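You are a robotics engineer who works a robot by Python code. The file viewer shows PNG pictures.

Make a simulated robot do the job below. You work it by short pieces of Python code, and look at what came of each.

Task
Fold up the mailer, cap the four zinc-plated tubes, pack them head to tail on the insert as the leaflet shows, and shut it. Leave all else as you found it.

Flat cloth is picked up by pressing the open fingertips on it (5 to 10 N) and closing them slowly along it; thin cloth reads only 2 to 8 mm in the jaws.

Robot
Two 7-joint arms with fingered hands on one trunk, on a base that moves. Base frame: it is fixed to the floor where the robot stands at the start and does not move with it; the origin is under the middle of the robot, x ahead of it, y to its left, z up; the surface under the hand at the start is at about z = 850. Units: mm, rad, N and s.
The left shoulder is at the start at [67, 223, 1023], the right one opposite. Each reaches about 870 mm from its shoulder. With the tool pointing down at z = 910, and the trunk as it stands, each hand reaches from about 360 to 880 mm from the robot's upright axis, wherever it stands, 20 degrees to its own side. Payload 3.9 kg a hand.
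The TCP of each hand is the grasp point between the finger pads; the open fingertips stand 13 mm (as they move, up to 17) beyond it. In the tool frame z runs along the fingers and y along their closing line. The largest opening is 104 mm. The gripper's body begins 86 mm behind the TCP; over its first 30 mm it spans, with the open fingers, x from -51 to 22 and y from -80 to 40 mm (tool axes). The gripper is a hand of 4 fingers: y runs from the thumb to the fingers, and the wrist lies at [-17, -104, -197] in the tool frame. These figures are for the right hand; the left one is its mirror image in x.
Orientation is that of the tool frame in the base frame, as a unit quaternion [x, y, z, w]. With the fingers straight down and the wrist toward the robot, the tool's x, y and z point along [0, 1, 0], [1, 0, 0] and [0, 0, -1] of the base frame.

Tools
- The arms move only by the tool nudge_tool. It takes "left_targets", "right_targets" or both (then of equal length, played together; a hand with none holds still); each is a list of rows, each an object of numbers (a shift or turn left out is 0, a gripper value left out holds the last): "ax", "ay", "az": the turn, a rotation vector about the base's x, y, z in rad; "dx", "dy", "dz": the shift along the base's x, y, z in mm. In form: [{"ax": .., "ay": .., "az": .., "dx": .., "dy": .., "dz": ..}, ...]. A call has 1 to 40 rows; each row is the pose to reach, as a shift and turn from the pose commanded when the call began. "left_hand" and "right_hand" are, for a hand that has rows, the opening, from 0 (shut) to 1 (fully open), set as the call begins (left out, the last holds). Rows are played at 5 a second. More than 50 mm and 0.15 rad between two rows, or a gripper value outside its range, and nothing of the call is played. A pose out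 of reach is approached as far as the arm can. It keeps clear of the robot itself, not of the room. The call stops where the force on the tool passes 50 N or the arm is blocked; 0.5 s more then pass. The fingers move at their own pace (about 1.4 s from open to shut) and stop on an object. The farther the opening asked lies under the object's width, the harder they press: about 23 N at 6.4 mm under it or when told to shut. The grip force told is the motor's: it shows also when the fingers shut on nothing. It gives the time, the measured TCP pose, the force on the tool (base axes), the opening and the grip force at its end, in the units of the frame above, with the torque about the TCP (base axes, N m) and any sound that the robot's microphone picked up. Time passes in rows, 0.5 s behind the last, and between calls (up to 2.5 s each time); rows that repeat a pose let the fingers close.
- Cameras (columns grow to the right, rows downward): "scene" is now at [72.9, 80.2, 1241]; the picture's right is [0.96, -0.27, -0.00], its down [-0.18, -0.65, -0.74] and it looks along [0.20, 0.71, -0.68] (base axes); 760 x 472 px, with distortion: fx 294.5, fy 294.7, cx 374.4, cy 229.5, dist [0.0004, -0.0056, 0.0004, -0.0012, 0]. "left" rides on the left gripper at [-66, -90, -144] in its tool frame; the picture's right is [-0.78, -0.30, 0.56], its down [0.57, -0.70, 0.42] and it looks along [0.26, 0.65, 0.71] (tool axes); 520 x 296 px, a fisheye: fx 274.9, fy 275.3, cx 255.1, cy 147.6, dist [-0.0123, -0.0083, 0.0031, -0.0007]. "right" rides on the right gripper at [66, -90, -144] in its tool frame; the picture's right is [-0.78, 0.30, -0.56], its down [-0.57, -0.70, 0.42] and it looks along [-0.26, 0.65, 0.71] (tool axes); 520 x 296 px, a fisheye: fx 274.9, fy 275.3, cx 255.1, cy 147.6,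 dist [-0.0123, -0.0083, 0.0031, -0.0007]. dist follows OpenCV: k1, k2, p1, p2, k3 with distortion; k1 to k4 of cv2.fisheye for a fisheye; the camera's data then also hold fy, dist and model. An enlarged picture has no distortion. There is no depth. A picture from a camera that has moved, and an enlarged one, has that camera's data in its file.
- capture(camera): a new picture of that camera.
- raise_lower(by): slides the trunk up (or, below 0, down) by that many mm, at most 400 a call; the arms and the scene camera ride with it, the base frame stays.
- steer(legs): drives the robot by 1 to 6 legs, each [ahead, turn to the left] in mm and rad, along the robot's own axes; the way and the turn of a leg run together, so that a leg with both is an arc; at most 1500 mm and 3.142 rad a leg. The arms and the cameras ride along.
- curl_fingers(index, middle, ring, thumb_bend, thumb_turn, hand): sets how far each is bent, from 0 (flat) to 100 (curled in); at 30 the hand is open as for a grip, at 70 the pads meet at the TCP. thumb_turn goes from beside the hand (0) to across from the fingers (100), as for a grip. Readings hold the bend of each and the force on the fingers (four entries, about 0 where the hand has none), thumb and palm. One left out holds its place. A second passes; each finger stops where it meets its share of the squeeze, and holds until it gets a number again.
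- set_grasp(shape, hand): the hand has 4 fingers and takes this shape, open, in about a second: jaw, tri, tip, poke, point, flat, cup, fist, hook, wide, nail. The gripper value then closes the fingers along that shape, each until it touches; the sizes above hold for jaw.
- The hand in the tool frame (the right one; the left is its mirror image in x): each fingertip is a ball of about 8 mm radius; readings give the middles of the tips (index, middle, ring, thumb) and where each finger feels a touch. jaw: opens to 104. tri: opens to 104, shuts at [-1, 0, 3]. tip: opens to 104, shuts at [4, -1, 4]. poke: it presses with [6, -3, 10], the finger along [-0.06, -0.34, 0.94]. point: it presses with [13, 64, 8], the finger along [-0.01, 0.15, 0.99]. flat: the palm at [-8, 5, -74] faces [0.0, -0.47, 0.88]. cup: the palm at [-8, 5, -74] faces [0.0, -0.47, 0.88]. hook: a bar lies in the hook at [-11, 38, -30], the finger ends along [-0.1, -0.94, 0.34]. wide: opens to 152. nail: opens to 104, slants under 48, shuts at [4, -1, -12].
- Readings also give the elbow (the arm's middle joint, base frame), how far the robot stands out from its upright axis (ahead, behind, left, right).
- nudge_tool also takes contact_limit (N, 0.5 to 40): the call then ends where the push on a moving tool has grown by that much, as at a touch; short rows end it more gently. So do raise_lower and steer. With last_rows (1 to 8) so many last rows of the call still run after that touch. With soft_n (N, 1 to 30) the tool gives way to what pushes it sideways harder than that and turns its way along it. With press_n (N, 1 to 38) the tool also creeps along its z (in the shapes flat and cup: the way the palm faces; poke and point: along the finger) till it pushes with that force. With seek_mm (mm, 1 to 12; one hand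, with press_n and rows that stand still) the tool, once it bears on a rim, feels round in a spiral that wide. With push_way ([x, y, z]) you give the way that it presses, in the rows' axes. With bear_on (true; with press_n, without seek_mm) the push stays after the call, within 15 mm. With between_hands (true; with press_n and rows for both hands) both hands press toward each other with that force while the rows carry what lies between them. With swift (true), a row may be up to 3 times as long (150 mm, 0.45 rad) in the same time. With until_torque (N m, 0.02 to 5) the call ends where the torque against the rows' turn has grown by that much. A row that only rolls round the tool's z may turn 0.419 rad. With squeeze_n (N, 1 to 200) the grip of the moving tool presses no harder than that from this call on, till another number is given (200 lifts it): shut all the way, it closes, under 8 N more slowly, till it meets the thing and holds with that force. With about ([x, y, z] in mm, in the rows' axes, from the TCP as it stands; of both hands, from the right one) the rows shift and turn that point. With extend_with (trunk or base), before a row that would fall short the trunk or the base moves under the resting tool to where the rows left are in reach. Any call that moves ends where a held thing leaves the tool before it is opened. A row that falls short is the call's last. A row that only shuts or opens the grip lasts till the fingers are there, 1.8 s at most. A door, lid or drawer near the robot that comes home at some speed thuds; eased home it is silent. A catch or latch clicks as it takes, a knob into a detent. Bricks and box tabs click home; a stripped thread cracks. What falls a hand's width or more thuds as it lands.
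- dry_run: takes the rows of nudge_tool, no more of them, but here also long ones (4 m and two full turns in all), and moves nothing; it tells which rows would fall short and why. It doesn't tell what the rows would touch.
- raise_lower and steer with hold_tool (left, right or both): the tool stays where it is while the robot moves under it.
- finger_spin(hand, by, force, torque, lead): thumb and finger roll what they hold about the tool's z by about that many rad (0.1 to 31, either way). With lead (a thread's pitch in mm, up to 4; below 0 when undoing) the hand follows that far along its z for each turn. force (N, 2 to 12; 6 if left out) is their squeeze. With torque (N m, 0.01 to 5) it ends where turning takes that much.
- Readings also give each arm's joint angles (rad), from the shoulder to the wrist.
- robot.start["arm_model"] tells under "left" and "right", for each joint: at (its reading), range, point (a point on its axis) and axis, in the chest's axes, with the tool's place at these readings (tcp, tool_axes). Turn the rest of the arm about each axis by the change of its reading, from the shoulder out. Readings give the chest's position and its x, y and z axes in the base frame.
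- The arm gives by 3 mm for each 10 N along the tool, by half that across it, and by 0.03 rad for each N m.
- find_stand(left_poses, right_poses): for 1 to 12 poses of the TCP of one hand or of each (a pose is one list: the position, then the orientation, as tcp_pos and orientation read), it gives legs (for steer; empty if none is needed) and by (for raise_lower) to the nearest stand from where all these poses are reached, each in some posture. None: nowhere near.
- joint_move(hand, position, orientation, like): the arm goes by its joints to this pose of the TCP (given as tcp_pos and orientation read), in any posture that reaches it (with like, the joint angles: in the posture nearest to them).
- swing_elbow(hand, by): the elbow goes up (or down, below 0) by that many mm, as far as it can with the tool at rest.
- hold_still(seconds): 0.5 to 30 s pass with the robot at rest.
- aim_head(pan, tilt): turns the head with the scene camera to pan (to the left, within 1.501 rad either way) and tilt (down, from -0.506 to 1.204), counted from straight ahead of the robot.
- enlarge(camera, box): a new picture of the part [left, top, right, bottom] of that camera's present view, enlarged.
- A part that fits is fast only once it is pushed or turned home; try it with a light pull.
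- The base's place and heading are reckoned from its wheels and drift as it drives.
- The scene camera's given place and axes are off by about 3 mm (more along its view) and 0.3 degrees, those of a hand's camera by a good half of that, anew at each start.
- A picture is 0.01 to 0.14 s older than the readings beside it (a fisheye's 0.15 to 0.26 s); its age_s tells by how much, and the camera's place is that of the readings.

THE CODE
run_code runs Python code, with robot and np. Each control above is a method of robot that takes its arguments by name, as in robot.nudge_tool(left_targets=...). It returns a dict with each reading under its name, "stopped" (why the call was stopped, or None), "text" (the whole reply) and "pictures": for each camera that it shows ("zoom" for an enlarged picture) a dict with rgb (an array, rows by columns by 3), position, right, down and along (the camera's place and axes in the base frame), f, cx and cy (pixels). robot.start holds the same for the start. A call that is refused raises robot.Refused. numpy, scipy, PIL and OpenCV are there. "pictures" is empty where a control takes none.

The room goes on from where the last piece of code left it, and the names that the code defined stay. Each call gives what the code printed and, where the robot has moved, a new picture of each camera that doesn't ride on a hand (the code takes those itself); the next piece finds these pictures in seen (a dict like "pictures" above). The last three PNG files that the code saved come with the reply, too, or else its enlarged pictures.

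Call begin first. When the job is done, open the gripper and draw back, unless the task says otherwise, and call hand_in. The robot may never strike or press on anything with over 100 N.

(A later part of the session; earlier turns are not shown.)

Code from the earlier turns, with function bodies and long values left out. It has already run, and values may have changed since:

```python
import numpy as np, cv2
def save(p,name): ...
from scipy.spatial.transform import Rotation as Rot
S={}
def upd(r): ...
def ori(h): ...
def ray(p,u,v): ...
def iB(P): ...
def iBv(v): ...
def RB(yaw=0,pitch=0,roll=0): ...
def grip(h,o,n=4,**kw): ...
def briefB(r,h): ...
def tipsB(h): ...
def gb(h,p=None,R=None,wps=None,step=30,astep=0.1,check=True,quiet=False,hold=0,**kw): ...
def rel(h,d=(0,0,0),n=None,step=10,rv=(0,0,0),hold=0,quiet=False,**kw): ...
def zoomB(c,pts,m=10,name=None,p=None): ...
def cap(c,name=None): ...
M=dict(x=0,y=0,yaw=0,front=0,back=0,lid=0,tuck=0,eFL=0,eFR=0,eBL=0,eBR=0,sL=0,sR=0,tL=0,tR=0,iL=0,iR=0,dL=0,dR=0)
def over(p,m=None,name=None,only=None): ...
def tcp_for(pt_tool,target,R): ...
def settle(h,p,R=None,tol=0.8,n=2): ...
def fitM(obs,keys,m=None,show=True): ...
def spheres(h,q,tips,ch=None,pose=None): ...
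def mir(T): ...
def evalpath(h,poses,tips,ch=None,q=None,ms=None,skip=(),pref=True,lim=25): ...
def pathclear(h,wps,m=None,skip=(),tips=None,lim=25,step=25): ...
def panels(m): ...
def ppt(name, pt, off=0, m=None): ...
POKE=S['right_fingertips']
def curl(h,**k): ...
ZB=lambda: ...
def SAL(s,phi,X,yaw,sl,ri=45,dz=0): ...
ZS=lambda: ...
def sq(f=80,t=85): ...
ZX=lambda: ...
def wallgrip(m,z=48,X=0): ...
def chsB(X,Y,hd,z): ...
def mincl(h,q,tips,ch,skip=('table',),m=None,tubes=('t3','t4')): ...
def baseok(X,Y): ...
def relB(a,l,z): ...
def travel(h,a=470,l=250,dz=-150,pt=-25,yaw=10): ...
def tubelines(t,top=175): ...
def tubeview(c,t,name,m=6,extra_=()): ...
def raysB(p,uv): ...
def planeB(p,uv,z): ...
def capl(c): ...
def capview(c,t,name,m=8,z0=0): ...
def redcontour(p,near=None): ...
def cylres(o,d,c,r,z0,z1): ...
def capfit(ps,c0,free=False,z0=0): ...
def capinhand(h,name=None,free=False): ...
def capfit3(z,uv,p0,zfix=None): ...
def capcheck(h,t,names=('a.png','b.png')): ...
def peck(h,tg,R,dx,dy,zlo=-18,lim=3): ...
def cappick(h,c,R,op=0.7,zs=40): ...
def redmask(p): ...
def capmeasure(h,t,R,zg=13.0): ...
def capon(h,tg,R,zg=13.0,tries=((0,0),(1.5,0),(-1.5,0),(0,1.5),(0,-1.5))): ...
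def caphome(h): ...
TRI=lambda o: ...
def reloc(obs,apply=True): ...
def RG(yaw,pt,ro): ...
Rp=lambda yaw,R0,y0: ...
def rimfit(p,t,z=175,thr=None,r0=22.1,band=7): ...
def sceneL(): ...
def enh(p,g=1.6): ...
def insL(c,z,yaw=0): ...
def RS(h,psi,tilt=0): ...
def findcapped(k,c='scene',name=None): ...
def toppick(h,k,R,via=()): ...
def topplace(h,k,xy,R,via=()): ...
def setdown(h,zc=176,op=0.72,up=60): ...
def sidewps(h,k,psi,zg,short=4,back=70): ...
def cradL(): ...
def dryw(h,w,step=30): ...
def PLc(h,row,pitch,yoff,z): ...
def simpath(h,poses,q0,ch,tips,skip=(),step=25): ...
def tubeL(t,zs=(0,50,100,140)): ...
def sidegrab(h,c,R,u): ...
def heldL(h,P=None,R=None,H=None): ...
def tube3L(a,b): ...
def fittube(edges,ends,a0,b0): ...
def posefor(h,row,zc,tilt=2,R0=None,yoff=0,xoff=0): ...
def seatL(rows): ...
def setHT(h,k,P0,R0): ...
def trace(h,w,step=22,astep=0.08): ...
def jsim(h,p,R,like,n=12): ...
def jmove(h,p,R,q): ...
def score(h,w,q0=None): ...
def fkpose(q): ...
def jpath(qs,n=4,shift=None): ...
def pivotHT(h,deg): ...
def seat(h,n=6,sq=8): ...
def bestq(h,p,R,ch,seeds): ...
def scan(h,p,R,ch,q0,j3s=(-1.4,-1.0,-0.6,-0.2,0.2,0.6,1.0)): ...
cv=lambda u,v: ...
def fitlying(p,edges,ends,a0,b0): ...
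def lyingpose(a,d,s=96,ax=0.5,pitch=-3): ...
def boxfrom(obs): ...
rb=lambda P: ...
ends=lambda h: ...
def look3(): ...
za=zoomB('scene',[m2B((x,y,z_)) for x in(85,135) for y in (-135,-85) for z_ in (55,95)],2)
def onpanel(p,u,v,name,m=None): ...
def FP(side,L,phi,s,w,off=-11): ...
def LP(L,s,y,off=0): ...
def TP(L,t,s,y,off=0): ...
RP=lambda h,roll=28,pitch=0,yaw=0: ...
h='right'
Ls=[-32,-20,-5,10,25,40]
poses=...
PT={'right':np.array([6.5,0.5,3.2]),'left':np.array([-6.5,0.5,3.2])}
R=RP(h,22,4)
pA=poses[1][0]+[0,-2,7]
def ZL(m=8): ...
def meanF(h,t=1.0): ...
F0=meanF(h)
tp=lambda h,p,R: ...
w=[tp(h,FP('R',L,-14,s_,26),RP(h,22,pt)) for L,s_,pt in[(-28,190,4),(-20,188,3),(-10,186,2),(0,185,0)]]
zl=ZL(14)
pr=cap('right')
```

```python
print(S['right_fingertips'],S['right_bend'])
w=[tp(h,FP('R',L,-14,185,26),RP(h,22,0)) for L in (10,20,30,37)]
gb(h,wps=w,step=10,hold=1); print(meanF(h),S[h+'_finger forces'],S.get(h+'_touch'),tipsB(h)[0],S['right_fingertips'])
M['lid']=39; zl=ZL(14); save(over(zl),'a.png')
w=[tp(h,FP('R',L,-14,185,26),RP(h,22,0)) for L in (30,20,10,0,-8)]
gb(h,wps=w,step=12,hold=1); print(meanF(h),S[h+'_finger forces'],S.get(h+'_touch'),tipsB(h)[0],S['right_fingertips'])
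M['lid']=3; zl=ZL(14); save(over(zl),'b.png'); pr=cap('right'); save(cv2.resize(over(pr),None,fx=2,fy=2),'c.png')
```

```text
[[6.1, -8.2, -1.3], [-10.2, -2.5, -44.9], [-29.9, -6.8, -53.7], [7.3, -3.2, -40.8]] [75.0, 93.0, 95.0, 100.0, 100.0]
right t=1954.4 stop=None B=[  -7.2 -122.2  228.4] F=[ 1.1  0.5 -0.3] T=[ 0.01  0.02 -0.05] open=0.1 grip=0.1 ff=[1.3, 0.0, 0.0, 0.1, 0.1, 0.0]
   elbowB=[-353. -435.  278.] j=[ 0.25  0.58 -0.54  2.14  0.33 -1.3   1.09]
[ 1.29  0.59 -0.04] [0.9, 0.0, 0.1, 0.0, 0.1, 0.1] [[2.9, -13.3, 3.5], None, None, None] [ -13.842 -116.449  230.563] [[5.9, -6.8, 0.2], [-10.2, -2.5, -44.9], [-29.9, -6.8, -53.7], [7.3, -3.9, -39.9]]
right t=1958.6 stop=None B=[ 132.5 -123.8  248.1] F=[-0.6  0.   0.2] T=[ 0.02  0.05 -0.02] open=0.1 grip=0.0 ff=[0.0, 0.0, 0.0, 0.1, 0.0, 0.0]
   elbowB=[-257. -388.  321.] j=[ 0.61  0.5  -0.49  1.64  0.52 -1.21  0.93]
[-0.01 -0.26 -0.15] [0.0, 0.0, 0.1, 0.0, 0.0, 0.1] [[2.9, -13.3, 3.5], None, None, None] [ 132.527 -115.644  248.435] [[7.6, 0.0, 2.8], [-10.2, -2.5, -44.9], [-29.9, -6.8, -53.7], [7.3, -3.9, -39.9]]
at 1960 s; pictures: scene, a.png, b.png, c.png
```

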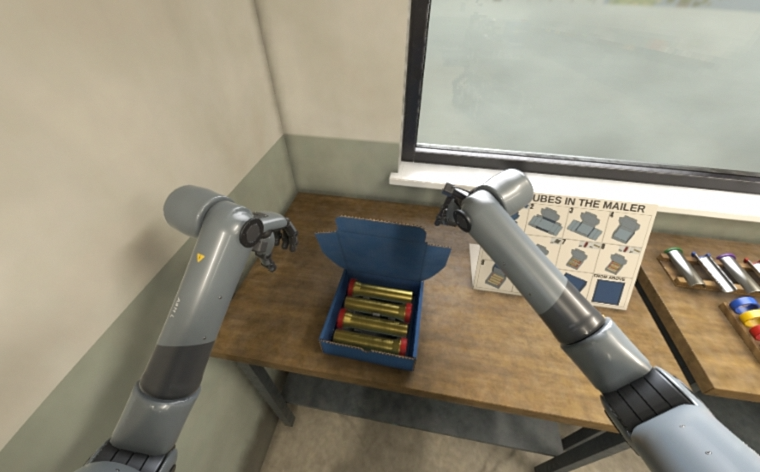

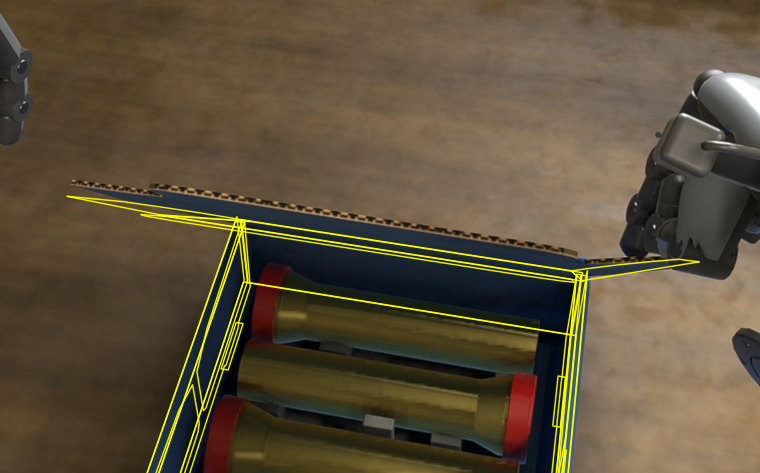

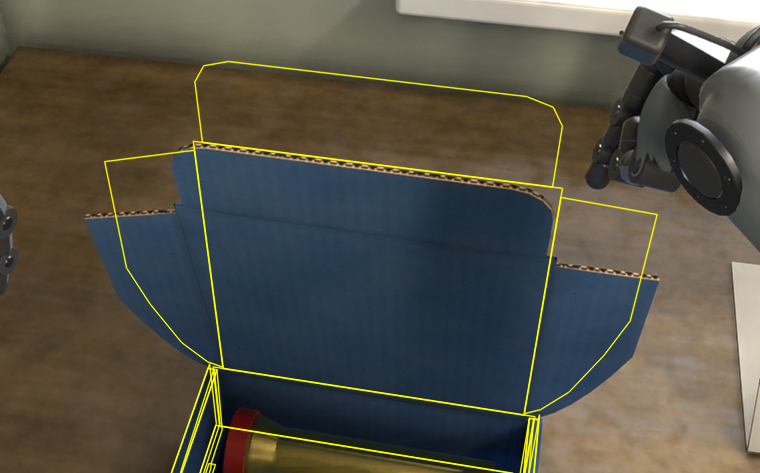

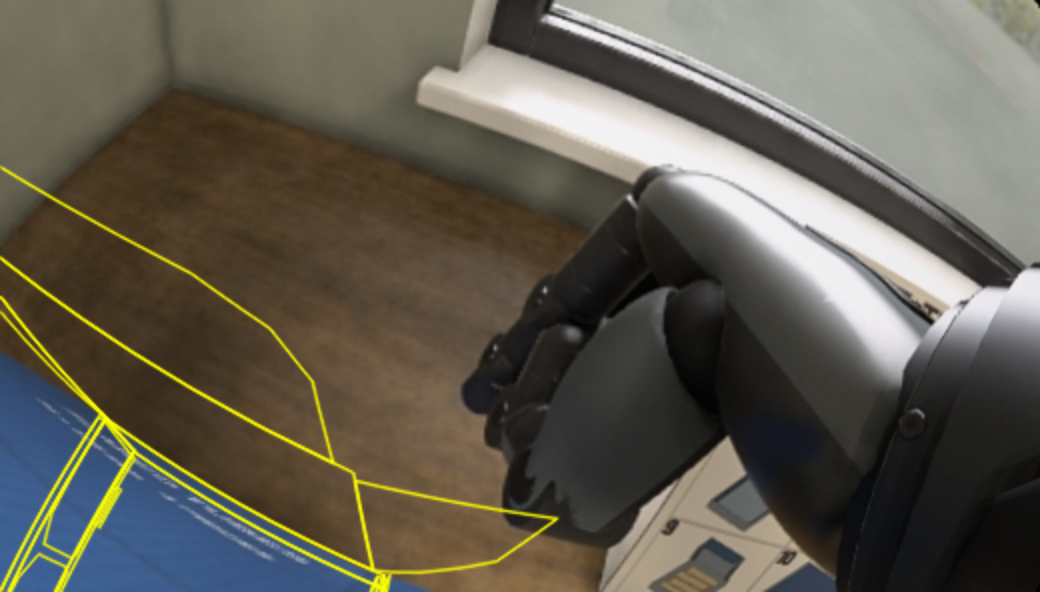

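```python
fitM([(zl,'lid',1,175,205),(zl,'lid',2,556,257),(zl,'dL',5,85,215),(zl,'dR',5,658,279),(zl,'dL',4,117,295),(zl,'dR',4,632,357),(zl,'tuck',3,205,146),(zl,'tuck',4,515,185)],['lid','dL','dR','tuck'])
save(over(zl),'a.png')
L=M['lid']
def pinchpose(h,L,y,roll=10,s=210,dp=0):
    sg=1 if h=='left' else -1
    R=RB(M['yaw'],-L+dp,0); ax=R.apply([0,1,0]); R=Rot.from_rotvec(ax*np.radians(-sg*roll))*R
    return tcp_for([0,0,3.3],LP(L,s,sg*y,-1.0),R),R
p,R=pinchpose('left',L,55); print(p,iBv(R.apply([0,0,1])))
up=np.array([-np.sin(np.radians(L)),0,np.cos(np.radians(L))])
w=[(np.array([0,200,330.]),ori('left')),(p+up*100,R),(p,R)]
pathclear('left',w,M,lim=60); trace('left',w)
```

```text
{'lid': 15.3, 'dL': -0.6, 'dR': -9.6, 'tuck': -0.2} res [-4.1 -1.3 -1.2 -1.2 -2.7  0.3 -0.1  1.3 -0.6 -1.5 -0.8 -1.3 -5.6 -1.6 -0.9 -0.2]
[ 34.636  65.136 274.956] [ 0.259 -0.175 -0.95 ]
  path left margin 0.26 err 0.0 q [ 0.3  0.2 -0.4  2.   0.1 -1.3  0.5] [(9, 'tuck', 'palm'), (18, 'lid', 'thumb_t'), (25, 'dL', 'ring_t')]
16 j5 0.1 0.5 j6 -1.7 -1.28 j2 0.2 0.4
at 1960 s; pictures: a.png
```

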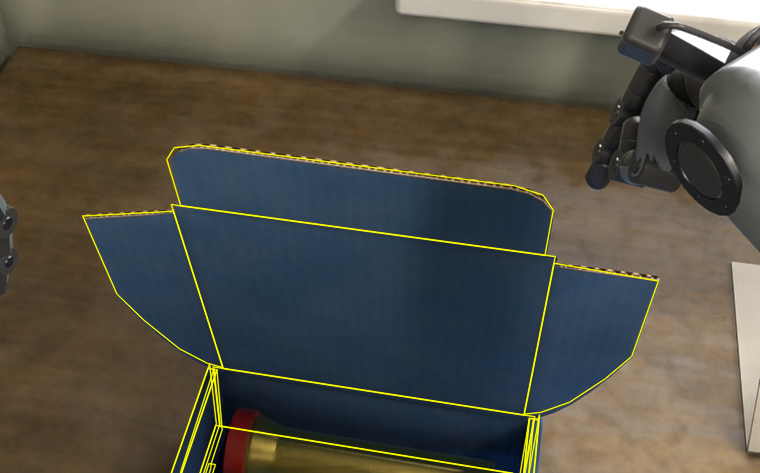

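```python
h='left'; p,R=pinchpose(h,L,55,roll=6,s=213)
w=[(np.array([-10,190,350.]),ori(h)),(p+up*95,R)]; b=pathclear(h,w,M,lim=80)
gb(h,wps=w,step=22,hold=1); settle(h,*w[-1])
r=gb(h,p+up*30,R,step=8,hold=1,contact_limit=2)
zl=ZL(14); save(over(zl),'a.png'); pl=cap('left'); save(cv2.resize(over(pl),None,fx=2,fy=2),'b.png'); pr=cap('right'); save(cv2.resize(over(pr),None,fx=2,fy=2),'c.png')
```

```text
path left margin 0.2 err 0.0 q [ 0.5  0.2 -0.4  2.1  0.1 -1.6  0.5] [(25, 'tuck', 'index_t'), (54, 'dL', 'index_t'), (74, 'lid', 'index_t')]
left t=1962.4 stop=None B=[  5.8  64.8 368.3] F=[0.6 0.5 1. ] T=[-0.01 -0.01 -0.02] open=43.8 grip=0.1 ff=[0.0, 0.0, 0.0, 0.0, 0.0, 0.0]
   elbowB=[-364.  193.  271.] j=[ 0.46  0.21 -0.35  2.15  0.1  -1.59  0.5 ]
left settled [  9.6  64.6 370. ]
left t=1967.2 stop=None B=[ 24.5  65.1 308.5] F=[0.7 0.6 0.1] T=[-0.01 -0.01 -0.02] open=43.8 grip=0.1 ff=[0.0, 0.0, 0.0, 0.1, 0.0, 0.0]
   elbowB=[-386.  195.  254.] j=[ 0.37  0.22 -0.39  2.05  0.06 -1.41  0.51]
at 1967 s; pictures: scene, a.png, b.png, c.png
```

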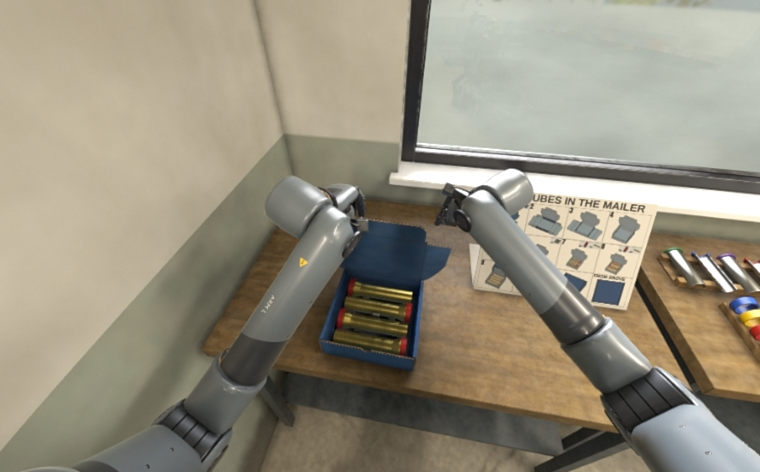

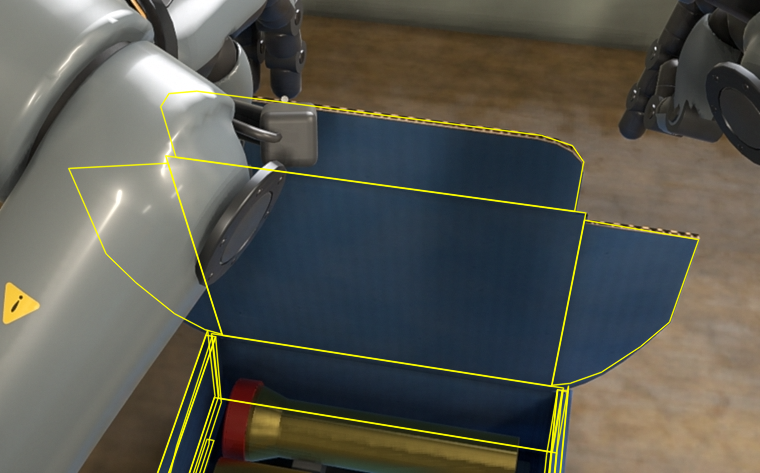

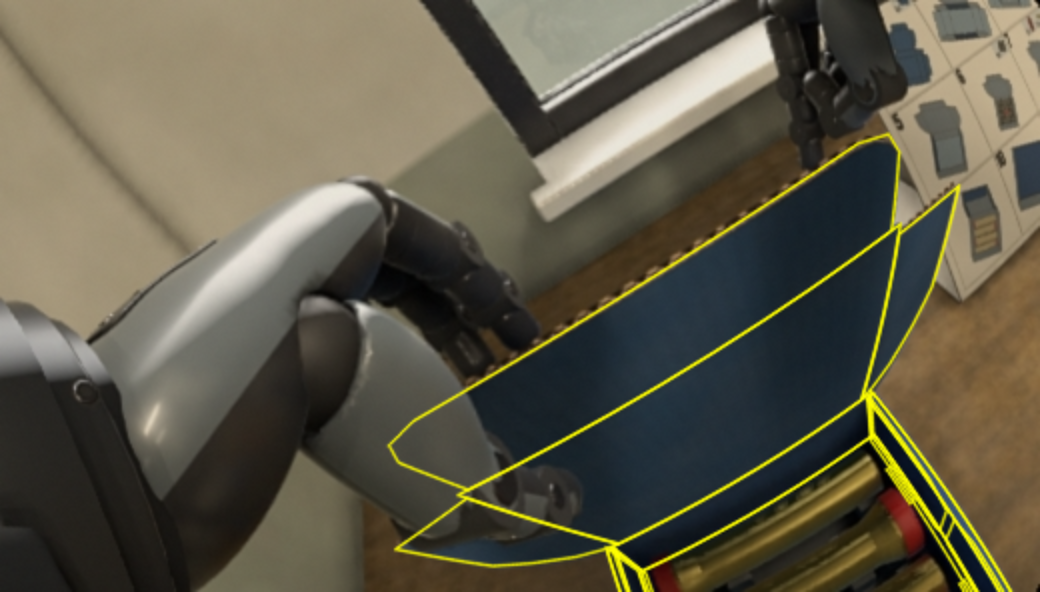

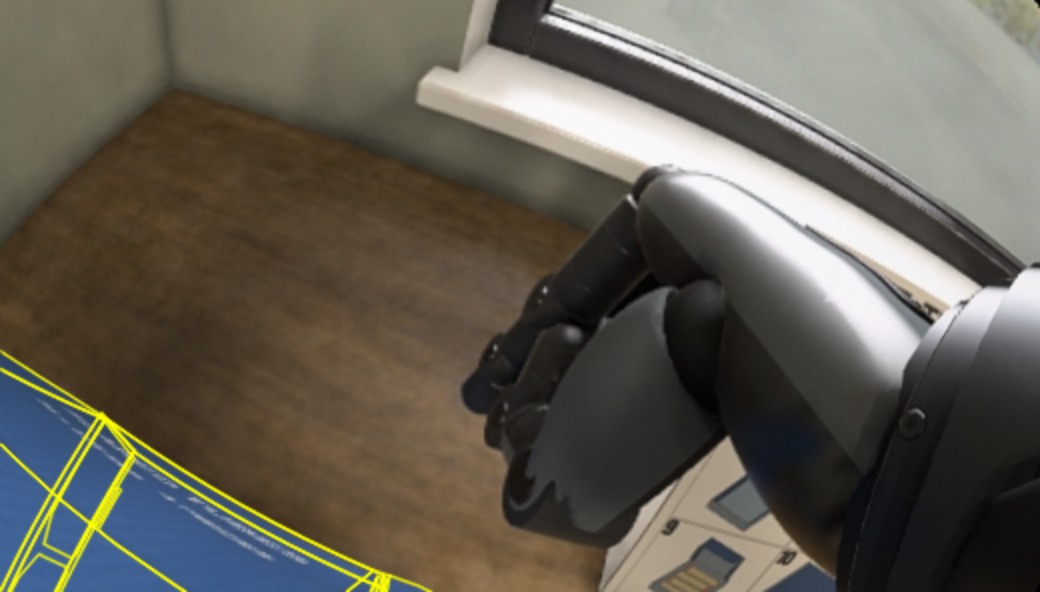

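```python
r=gb(h,p,R,step=5,hold=1,contact_limit=2.5); 
if not r['stopped']: settle(h,p,R)
r=grip(h,0,n=8,squeeze_n=14); briefB(r,h); print(S[h+'_fingertips'],S.get(h+'_touch'),meanF(h))
zl=ZL(14); save(over(zl),'a.png'); pl=cap('left'); save(cv2.resize(over(pl),None,fx=2,fy=2),'b.png')
h='right'; L=M['lid']
phis=[-10,10,30,50,70,90,100]
poses=[tp(h,FP('R',L,-10,176,44,-24)+[0,0,40],RP(h,26,0)),tp(h,FP('R',L,-10,176,44,-24),RP(h,26,0))]+[tp(h,FP('R',L,f,176,44),RP(h,26,0)) for f in phis]
print([p.round().tolist() for p,_ in poses])
qs=evalpath(h,poses,S['right_fingertips'],q=S['right_joint angles'],ms=[M,M]+[dict(M,dR=f) for f in phis],lim=30)
def armdist(qr,ql=None,tr=None,tl=None):
    ql=S['left_joint angles'] if ql is None else ql
    A,ra,na=spheres('right',np.array(qr),tr or S['right_fingertips']); Bq,rb_,nb=spheres('left',np.array(ql),tl or S['left_fingertips'])
    D=np.linalg.norm(A[:,None]-Bq[None],axis=2)-ra[:,None]-rb_[None]; i,j=np.unravel_index(D.argmin(),D.shape); return int(D[i,j]),na[i],nb[j]
print([armdist(q) for q in qs])
```

```text
left t=1969.0 stop=None B=[ 34.6  66.5 276.9] F=[ 0.3 -0.7  1.1] T=[-0.01  0.   -0.01] open=43.8 grip=0.0 ff=[0.1, 0.1, 0.0, 0.0, 0.1, 0.0]
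   elbowB=[-400.  196.  251.] j=[ 0.33  0.22 -0.41  1.99  0.04 -1.3   0.51]
left settled [ 34.3  66.3 279.5]
left t=1973.7 stop=None B=[ 35.   65.2 279.2] F=[ 0.6 -0.   0. ] T=[ 0.03 -0.03 -0.08] open=0.4 grip=14.3 ff=[7.7, 1.7, 3.0, 0.1, 12.3, 0.0]
   elbowB=[-400.  194.  251.] j=[ 0.33  0.22 -0.41  1.99  0.04 -1.31  0.51]
[[-6.8, 4.2, 4.0], [10.6, 6.6, 2.2], [30.0, 4.7, -0.4], [-0.6, -9.2, 2.0]] [[-7.0, -1.6, 3.0], [11.2, -1.2, 1.4], [29.1, -1.3, 0.0], [0.1, -4.0, 1.7]] [ 0.44 -0.19 -0.02]
[[72.0, -140.0, 287.0], [72.0, -140.0, 247.0], [60.0, -143.0, 244.0], [45.0, -146.0, 240.0], [30.0, -145.0, 235.0], [16.0, -138.0, 232.0], [6.0, -126.0, 229.0], [-0.0, -112.0, 227.0], [-1.0, -104.0, 227.0]]
0 e 0.0 mg 0.56 4 [ 0.5  0.6 -0.4  2.   0.6 -1.3  1. ] el [-293. -419.  305.] []
1 e 0.0 mg 0.6 4 [ 0.4  0.6 -0.4  1.9  0.5 -1.2  1. ] el [-308. -419.  294.] [(10, 'dR', 'thumb_t')]
2 e 0.001 mg 0.56 4 [ 0.4  0.6 -0.4  2.   0.5 -1.2  1. ] el [-319. -423.  290.] [(1, 'dR', 'index_t')]
3 e 0.0 mg 0.51 4 [ 0.3  0.6 -0.4  2.   0.5 -1.2  1. ] el [-332. -430.  286.] [(1, 'dR', 'index_t')]
4 e 0.0 mg 0.46 4 [ 0.3  0.6 -0.4  2.1  0.5 -1.2  1. ] el [-343. -433.  281.] [(0, 'dR', 'index_t')]
5 e 0.0 mg 0.42 4 [ 0.2  0.6 -0.4  2.1  0.4 -1.2  1. ] el [-352. -432.  277.] [(0, 'dR', 'index_t')]
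6 e 0.0 mg 0.4 4 [ 0.2  0.5 -0.5  2.1  0.4 -1.2  1. ] el [-356. -428.  273.] [(0, 'dR', 'index_t'), (26, 'lid', 'index_t')]
7 e 0.0 mg 0.4 4 [ 0.2  0.5 -0.5  2.1  0.3 -1.3  1.1] el [-355. -421.  270.] [(0, 'dR', 'index_t'), (15, 'lid', 'index'), (22, 'tuck', 'index')]
8 e 0.0 mg 0.41 4 [ 0.2  0.5 -0.5  2.1  0.3 -1.3  1.1] el [-353. -417.  269.] [(0, 'dR', 'index_t'), (8, 'lid', 'index'), (15, 'tuck', 'index')]
[(144, 'cam', 'cam'), (139, 'cam', 'cam'), (136, 'cam', 'cam'), (135, 'cam', 'cam'), (130, 'cam', 'cam'), (121, 'cam', 'cam'), (109, 'cam', 'cam'), (94, 'cam', 'cam'), (87, 'cam', 'cam')]
at 1975 s; pictures: scene, a.png, b.png
```

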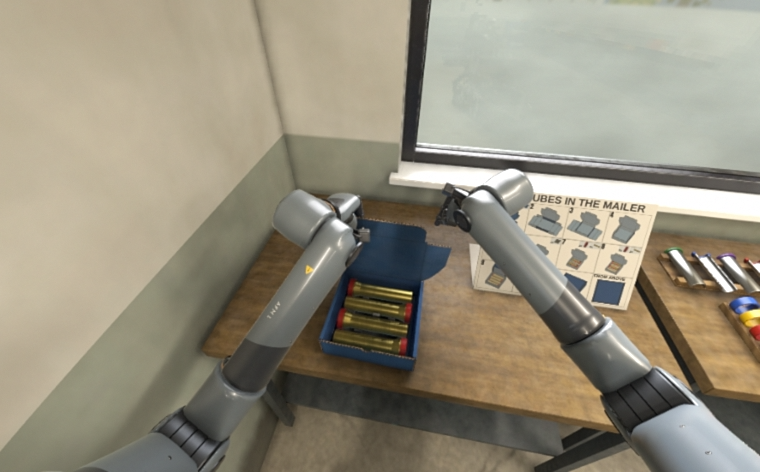

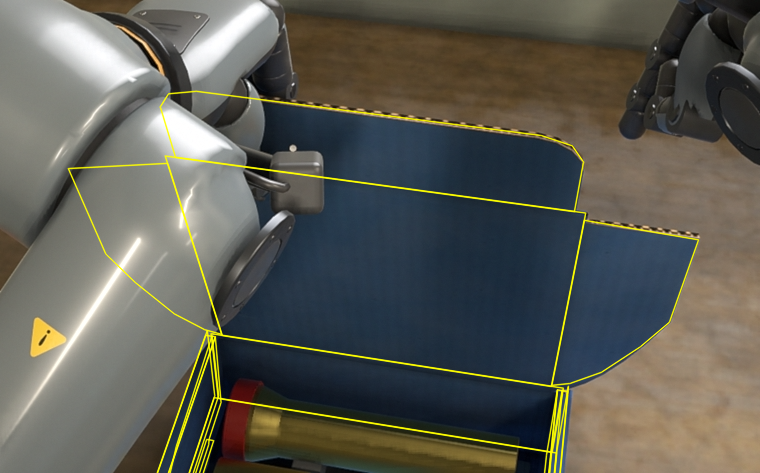

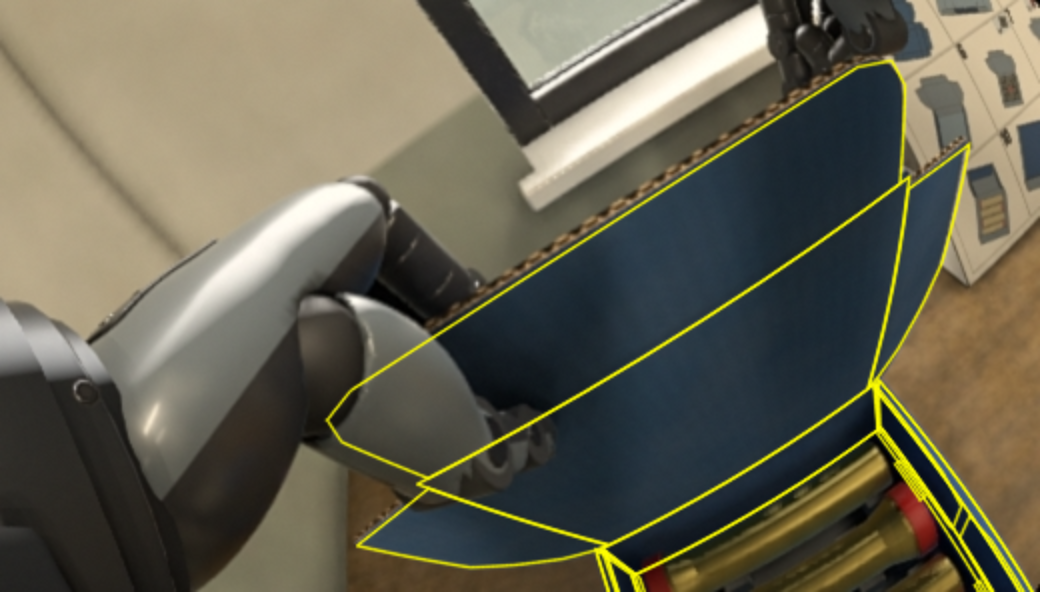

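```python
print(S['right_bend']); curl(h,index=68); print(S['right_bend'],S['right_fingertips']); PT['right']=np.array(S['right_fingertips'][0])
R=RP(h,26,0)
w=[tp(h,FP('R',L,-10,176,42,-26),R)]; pathclear(h,w,M,lim=30); gb(h,wps=w,step=12,hold=1,contact_limit=2.5)
w=[tp(h,FP('R',L,f,175,42),R) for f in (-10,5,20,35,50)]
r=gb(h,wps=w,step=5,hold=1); print(meanF(h),S[h+'_finger forces'],S.get(h+'_touch'),tipsB(h)[0],S['right_fingertips'][0],iBv(S['left_ft_force']).round(1))
M['dR']=50; zl=ZL(14); save(over(zl),'a.png'); pl=cap('left'); save(cv2.resize(over(pl),None,fx=2,fy=2),'b.png'); pr=cap('right'); save(cv2.resize(over(pr),None,fx=2,fy=2),'c.png')
```

```text
[71.0, 93.0, 95.0, 100.0, 100.0]
[70.0, 93.0, 95.0, 100.0, 100.0] [[7.2, 2.5, 4.2], [-10.2, -2.5, -44.9], [-29.9, -6.8, -53.7], [7.3, -2.8, -40.9]]
  path right margin 0.6 err 0.0 q [ 0.4  0.6 -0.4  1.9  0.5 -1.2  1. ] [(11, 'dR', 'thumb_t')]
right t=1979.0 stop=None B=[  69.9 -137.1  250.2] F=[ 0.9 -0.3 -0.4] T=[0.02 0.03 0.  ] open=29.7 grip=0.2 ff=[0.1, 0.0, 0.0, 0.0, 0.0, 0.0]
   elbowB=[-306. -422.  296.] j=[ 0.4   0.57 -0.44  1.92  0.52 -1.23  0.98]
right t=1982.5 stop=None B=[  15.4 -141.9  231.9] F=[ 2.1 -3.8  2.5] T=[ 0.02 -0.05 -0.11] open=36.1 grip=2.3 ff=[4.6, 0.0, 0.1, 0.0, 0.0, 0.1]
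   elbowB=[-354. -438.  276.] j=[ 0.23  0.58 -0.44  2.1   0.42 -1.22  1.02]
[ 2.36 -4.19  2.19] [4.3, 0.1, 0.1, 0.0, 0.0, 0.0] [[10.2, 9.3, 9.3], None, None, None] [  30.606 -130.882  229.113] [8.5, 15.2, 7.3] [-1.9  1.2  0.6]
at 1983 s; pictures: scene, a.png, b.png, c.png
```

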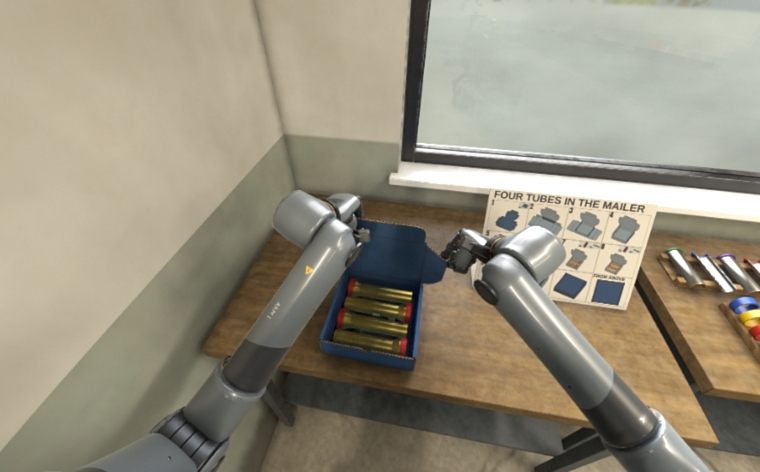

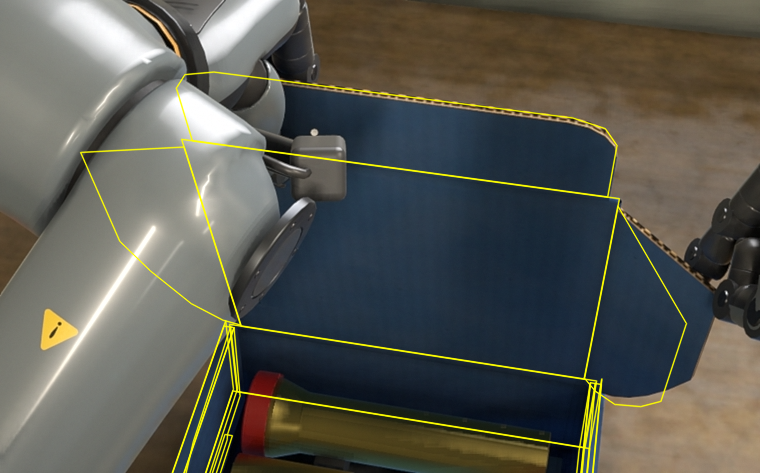

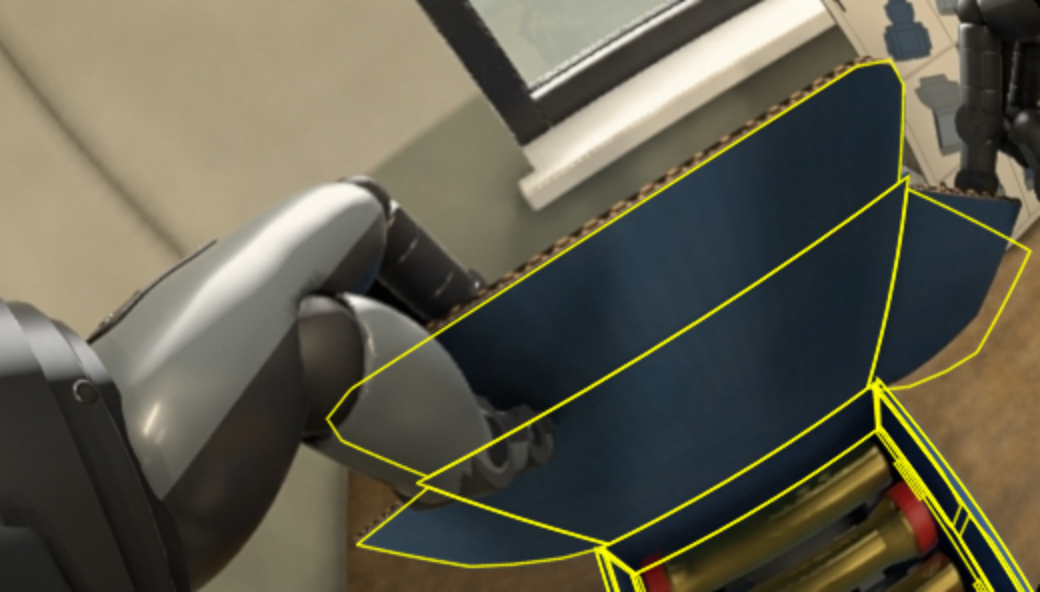

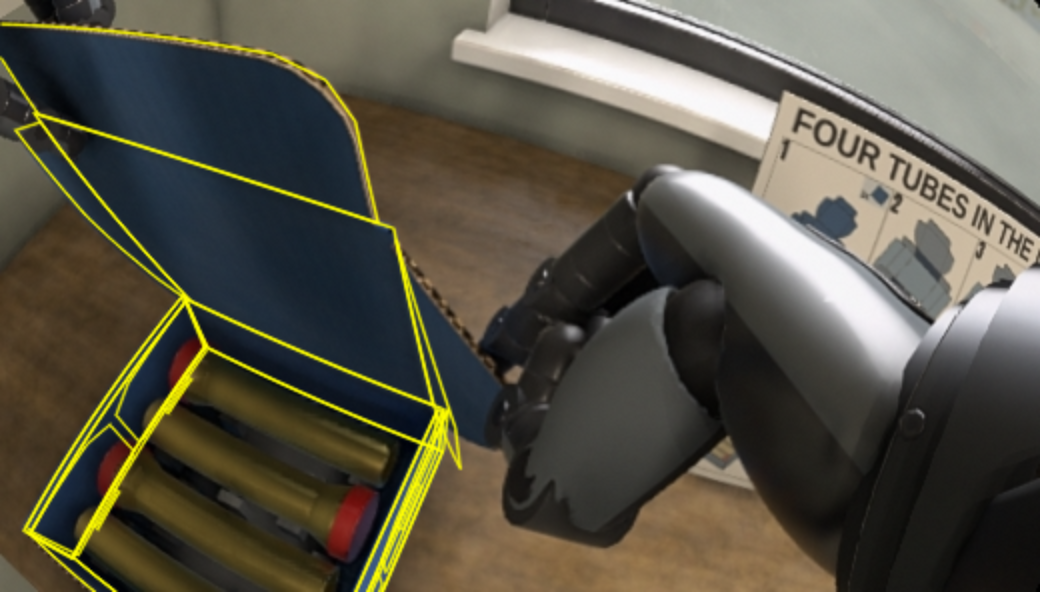

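```python
w=[tp(h,FP('R',L,f,174,ww),R) for f,ww in ((62,46),(75,47),(88,46))]
r=gb(h,wps=w,step=4,hold=1); print(meanF(h),S[h+'_finger forces'],S.get(h+'_touch'),tipsB(h)[0],S['right_fingertips'][0],iBv(S['left_ft_force']).round(1))
M['dR']=85
def look(m=14):
    global zl,pl,pr
    zl=ZL(m); save(over(zl),'a.png'); pl=cap('left'); save(cv2.resize(over(pl),None,fx=2,fy=2),'b.png'); pr=cap('right'); save(cv2.resize(over(pr),None,fx=2,fy=2),'c.png')
look()
```

```text
right t=1985.8 stop=None B=[  -1.5 -114.4  225.7] F=[ 1.1 -4.2  2.2] T=[-0.   -0.06 -0.1 ] open=35.1 grip=2.2 ff=[4.8, 0.0, 0.1, 0.0, 0.1, 0.0]
   elbowB=[-359. -427.  270.] j=[ 0.22  0.54 -0.51  2.12  0.35 -1.24  1.07]
[ 1.09 -4.19  1.78] [4.3, 0.1, 0.0, 0.0, 0.0, 0.0] [[13.3, 18.0, 13.7], None, None, None] [  12.649 -103.468  222.705] [8.3, 14.1, 7.3] [-0.4  2.2 -0.6]
at 1987 s; pictures: scene, a.png, b.png, c.png
```

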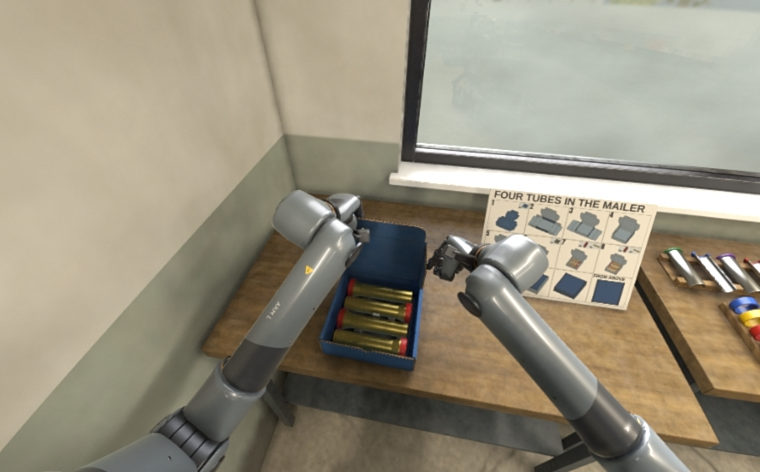

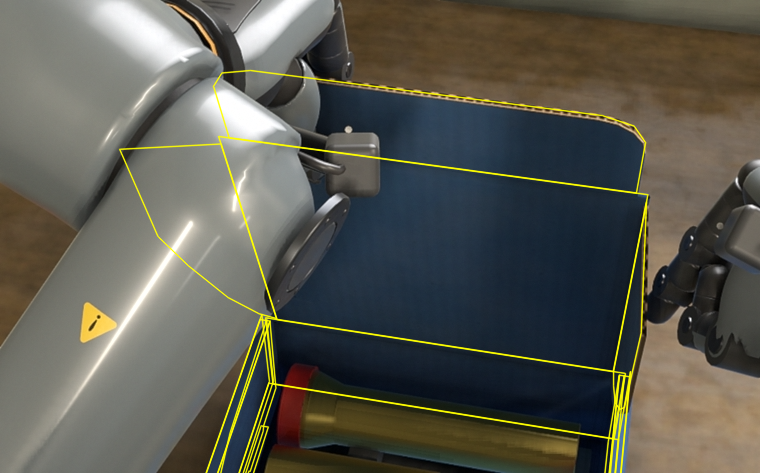

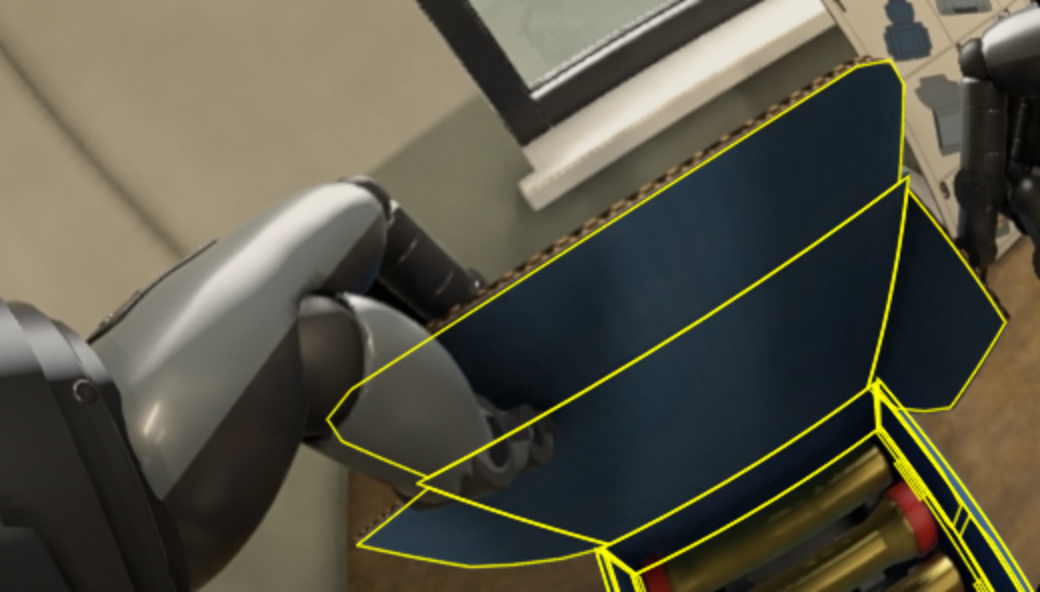

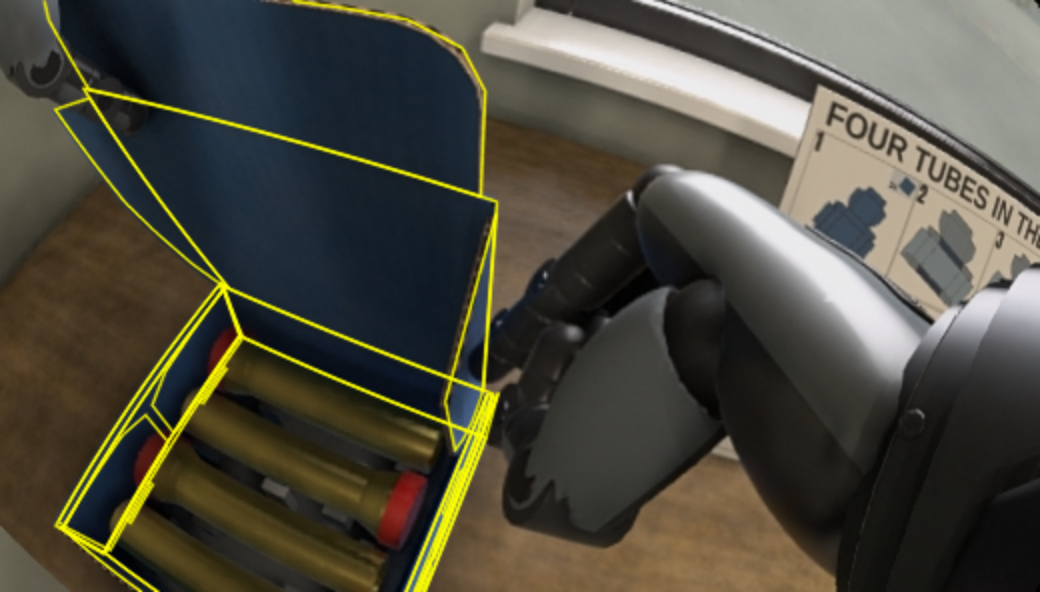

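```python
w=[tp(h,FP('R',L,103,174,47),R)]
r=gb(h,wps=w,step=4,hold=2); print(meanF(h),S[h+'_finger forces'],tipsB(h)[0],S['right_fingertips'][0])
M['dR']=100; pr=cap('right'); save(cv2.resize(over(pr),None,fx=2,fy=2),'a.png')
w=[tp(h,FP('R',L,f,174,45),R) for f in (88,70,55)]+[tp(h,FP('R',L,45,178,48,-25),R)]
r=gb(h,wps=w,step=5,hold=1); print(meanF(h),S[h+'_finger forces'],tipsB(h)[0],S['right_fingertips'][0])
M['dR']=65; zl=ZL(14); save(over(zl),'b.png'); pr=cap('right'); save(cv2.resize(over(pr),None,fx=2,fy=2),'c.png')
```

```text
right t=1988.1 stop=None B=[  -7.1 -104.2  224.5] F=[ 0.6 -3.1 -0.5] T=[-0.03 -0.   -0.07] open=35.2 grip=1.9 ff=[3.6, 0.1, 0.0, 0.1, 0.0, 0.1]
   elbowB=[-358. -421.  270.] j=[ 0.23  0.52 -0.54  2.12  0.31 -1.26  1.09]
[ 0.84 -3.61 -0.18] [3.2, 0.1, 0.0, 0.1, 0.0, 0.0] [  6.849 -93.139 221.523] [8.3, 14.1, 7.3]
right t=1992.3 stop=None B=[  24.3 -150.8  237.1] F=[0.9 0.  0.5] T=[ 0.03 -0.02  0.  ] open=35.4 grip=0.1 ff=[0.0, 0.0, 0.0, 0.0, 0.0, 0.0]
   elbowB=[-350. -441.  286.] j=[ 0.26  0.6  -0.42  2.08  0.47 -1.23  1.01]
[0.1  0.05 0.02] [0.1, 0.0, 0.1, 0.1, 0.0, 0.0] [  39.05  -140.51   234.165] [7.9, 15.0, 7.0]
at 1993 s; pictures: scene, a.png, b.png, c.png
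```

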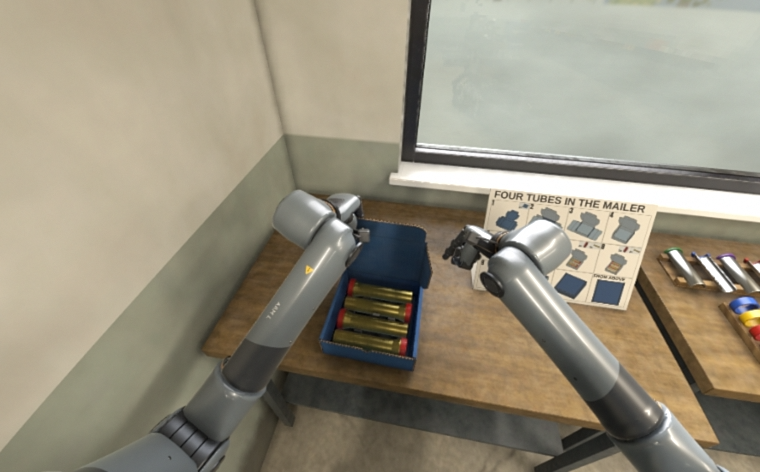

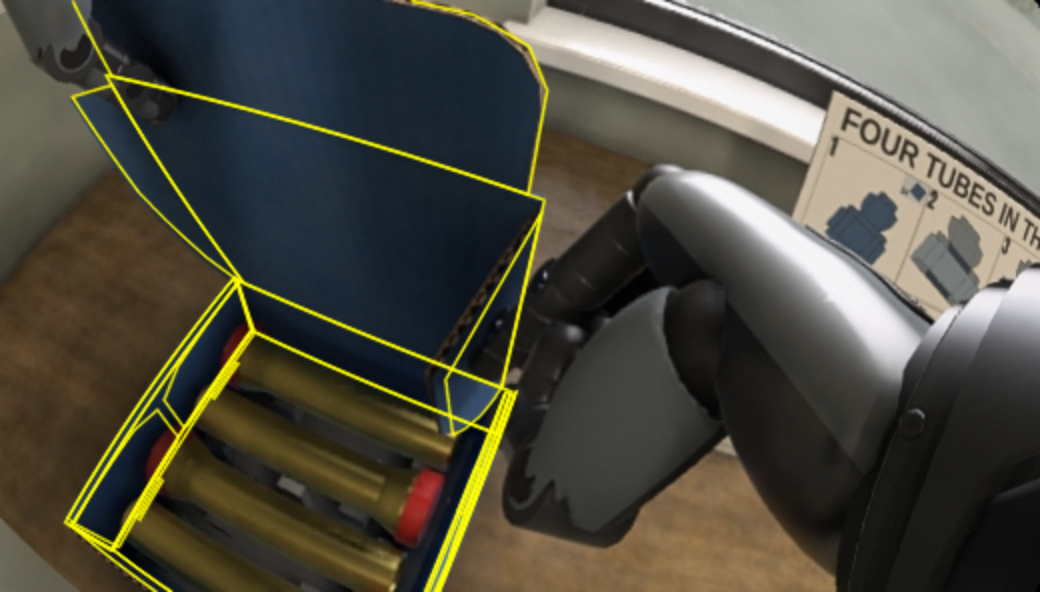

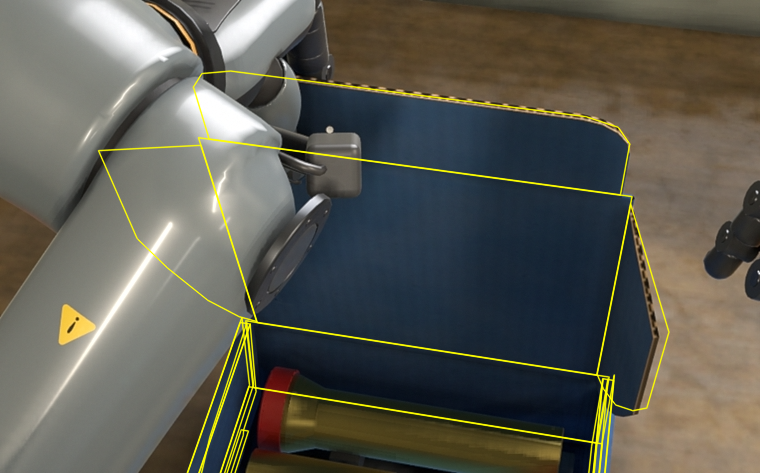

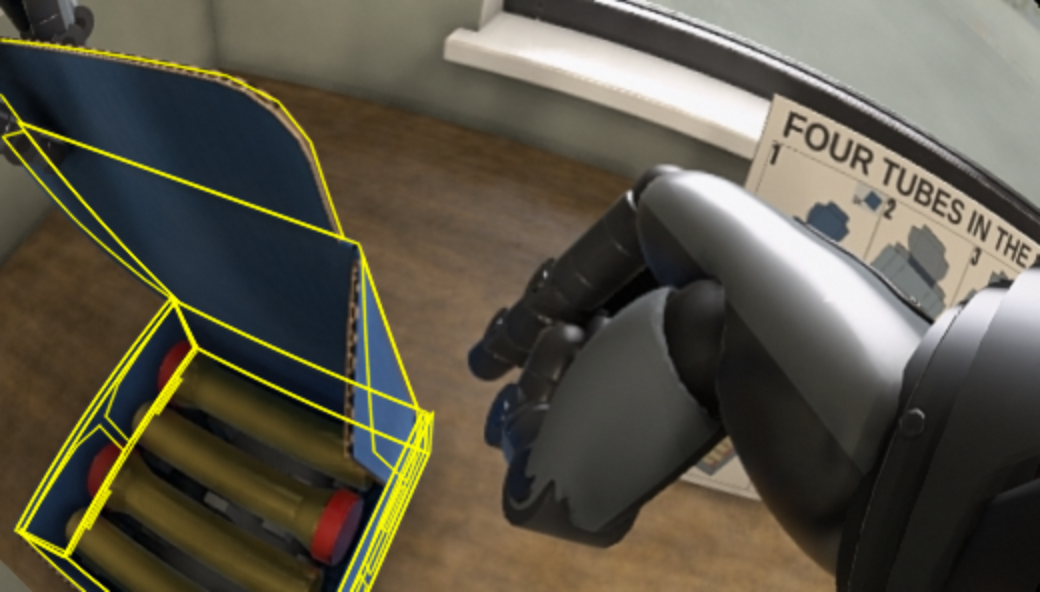

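```python
fitM([(zl,'dR',5,657,336),(zl,'dR',4,636,414)],['dR'])
h='left'; r=grip(h,0.43,n=6); briefB(r,h)
r=rel(h,up*95,step=16,quiet=True)
w=[(np.array([45,185,345.]),RP('left',20,-5))]; pathclear(h,w,M,lim=80); gb(h,wps=w,step=20,hold=1)
upd(robot.set_grasp(shape='poke',hand='left'))
h='right'; gb(h,np.array([30,-170,345.]),RP(h,15,-10),step=20,hold=1,quiet=True)
upd(robot.set_grasp(shape='jaw',hand='right')); grip(h,0.43,n=5)
look()
```

```text
{'dR': 70.7} res [-0.6 -1.8 -0.4 -4.2]
left t=1995.9 stop=None B=[ 33.9  65.7 279.5] F=[-0.5 -0.3  0.2] T=[0.04 0.02 0.  ] open=44.1 grip=0.0 ff=[0.0, 0.0, 0.0, 0.0, 0.0, 0.1]
   elbowB=[-398.  196.  253.] j=[ 0.33  0.22 -0.41  1.99  0.04 -1.31  0.51]
  path left margin 0.4 err 0.0 q [ 0.5  0.3  0.1  1.9  0.5 -1.6  0.3] [(24, 'tuck', 'thumb_t'), (73, 'lid', 'thumb_t'), (79, 'dL', 'thumb_t')]
left t=1999.6 stop=None B=[ 44.8 186.5 346.4] F=[-0.5 -0.8  0.1] T=[0.01 0.02 0.  ] open=44.1 grip=0.1 ff=[0.1, 0.0, 0.1, 0.0, 0.0, 0.1]
   elbowB=[-346.  222.  291.] j=[ 0.53  0.28  0.07  1.89  0.55 -1.61  0.32]
at 2007 s; pictures: scene, a.png, b.png, c.png
```

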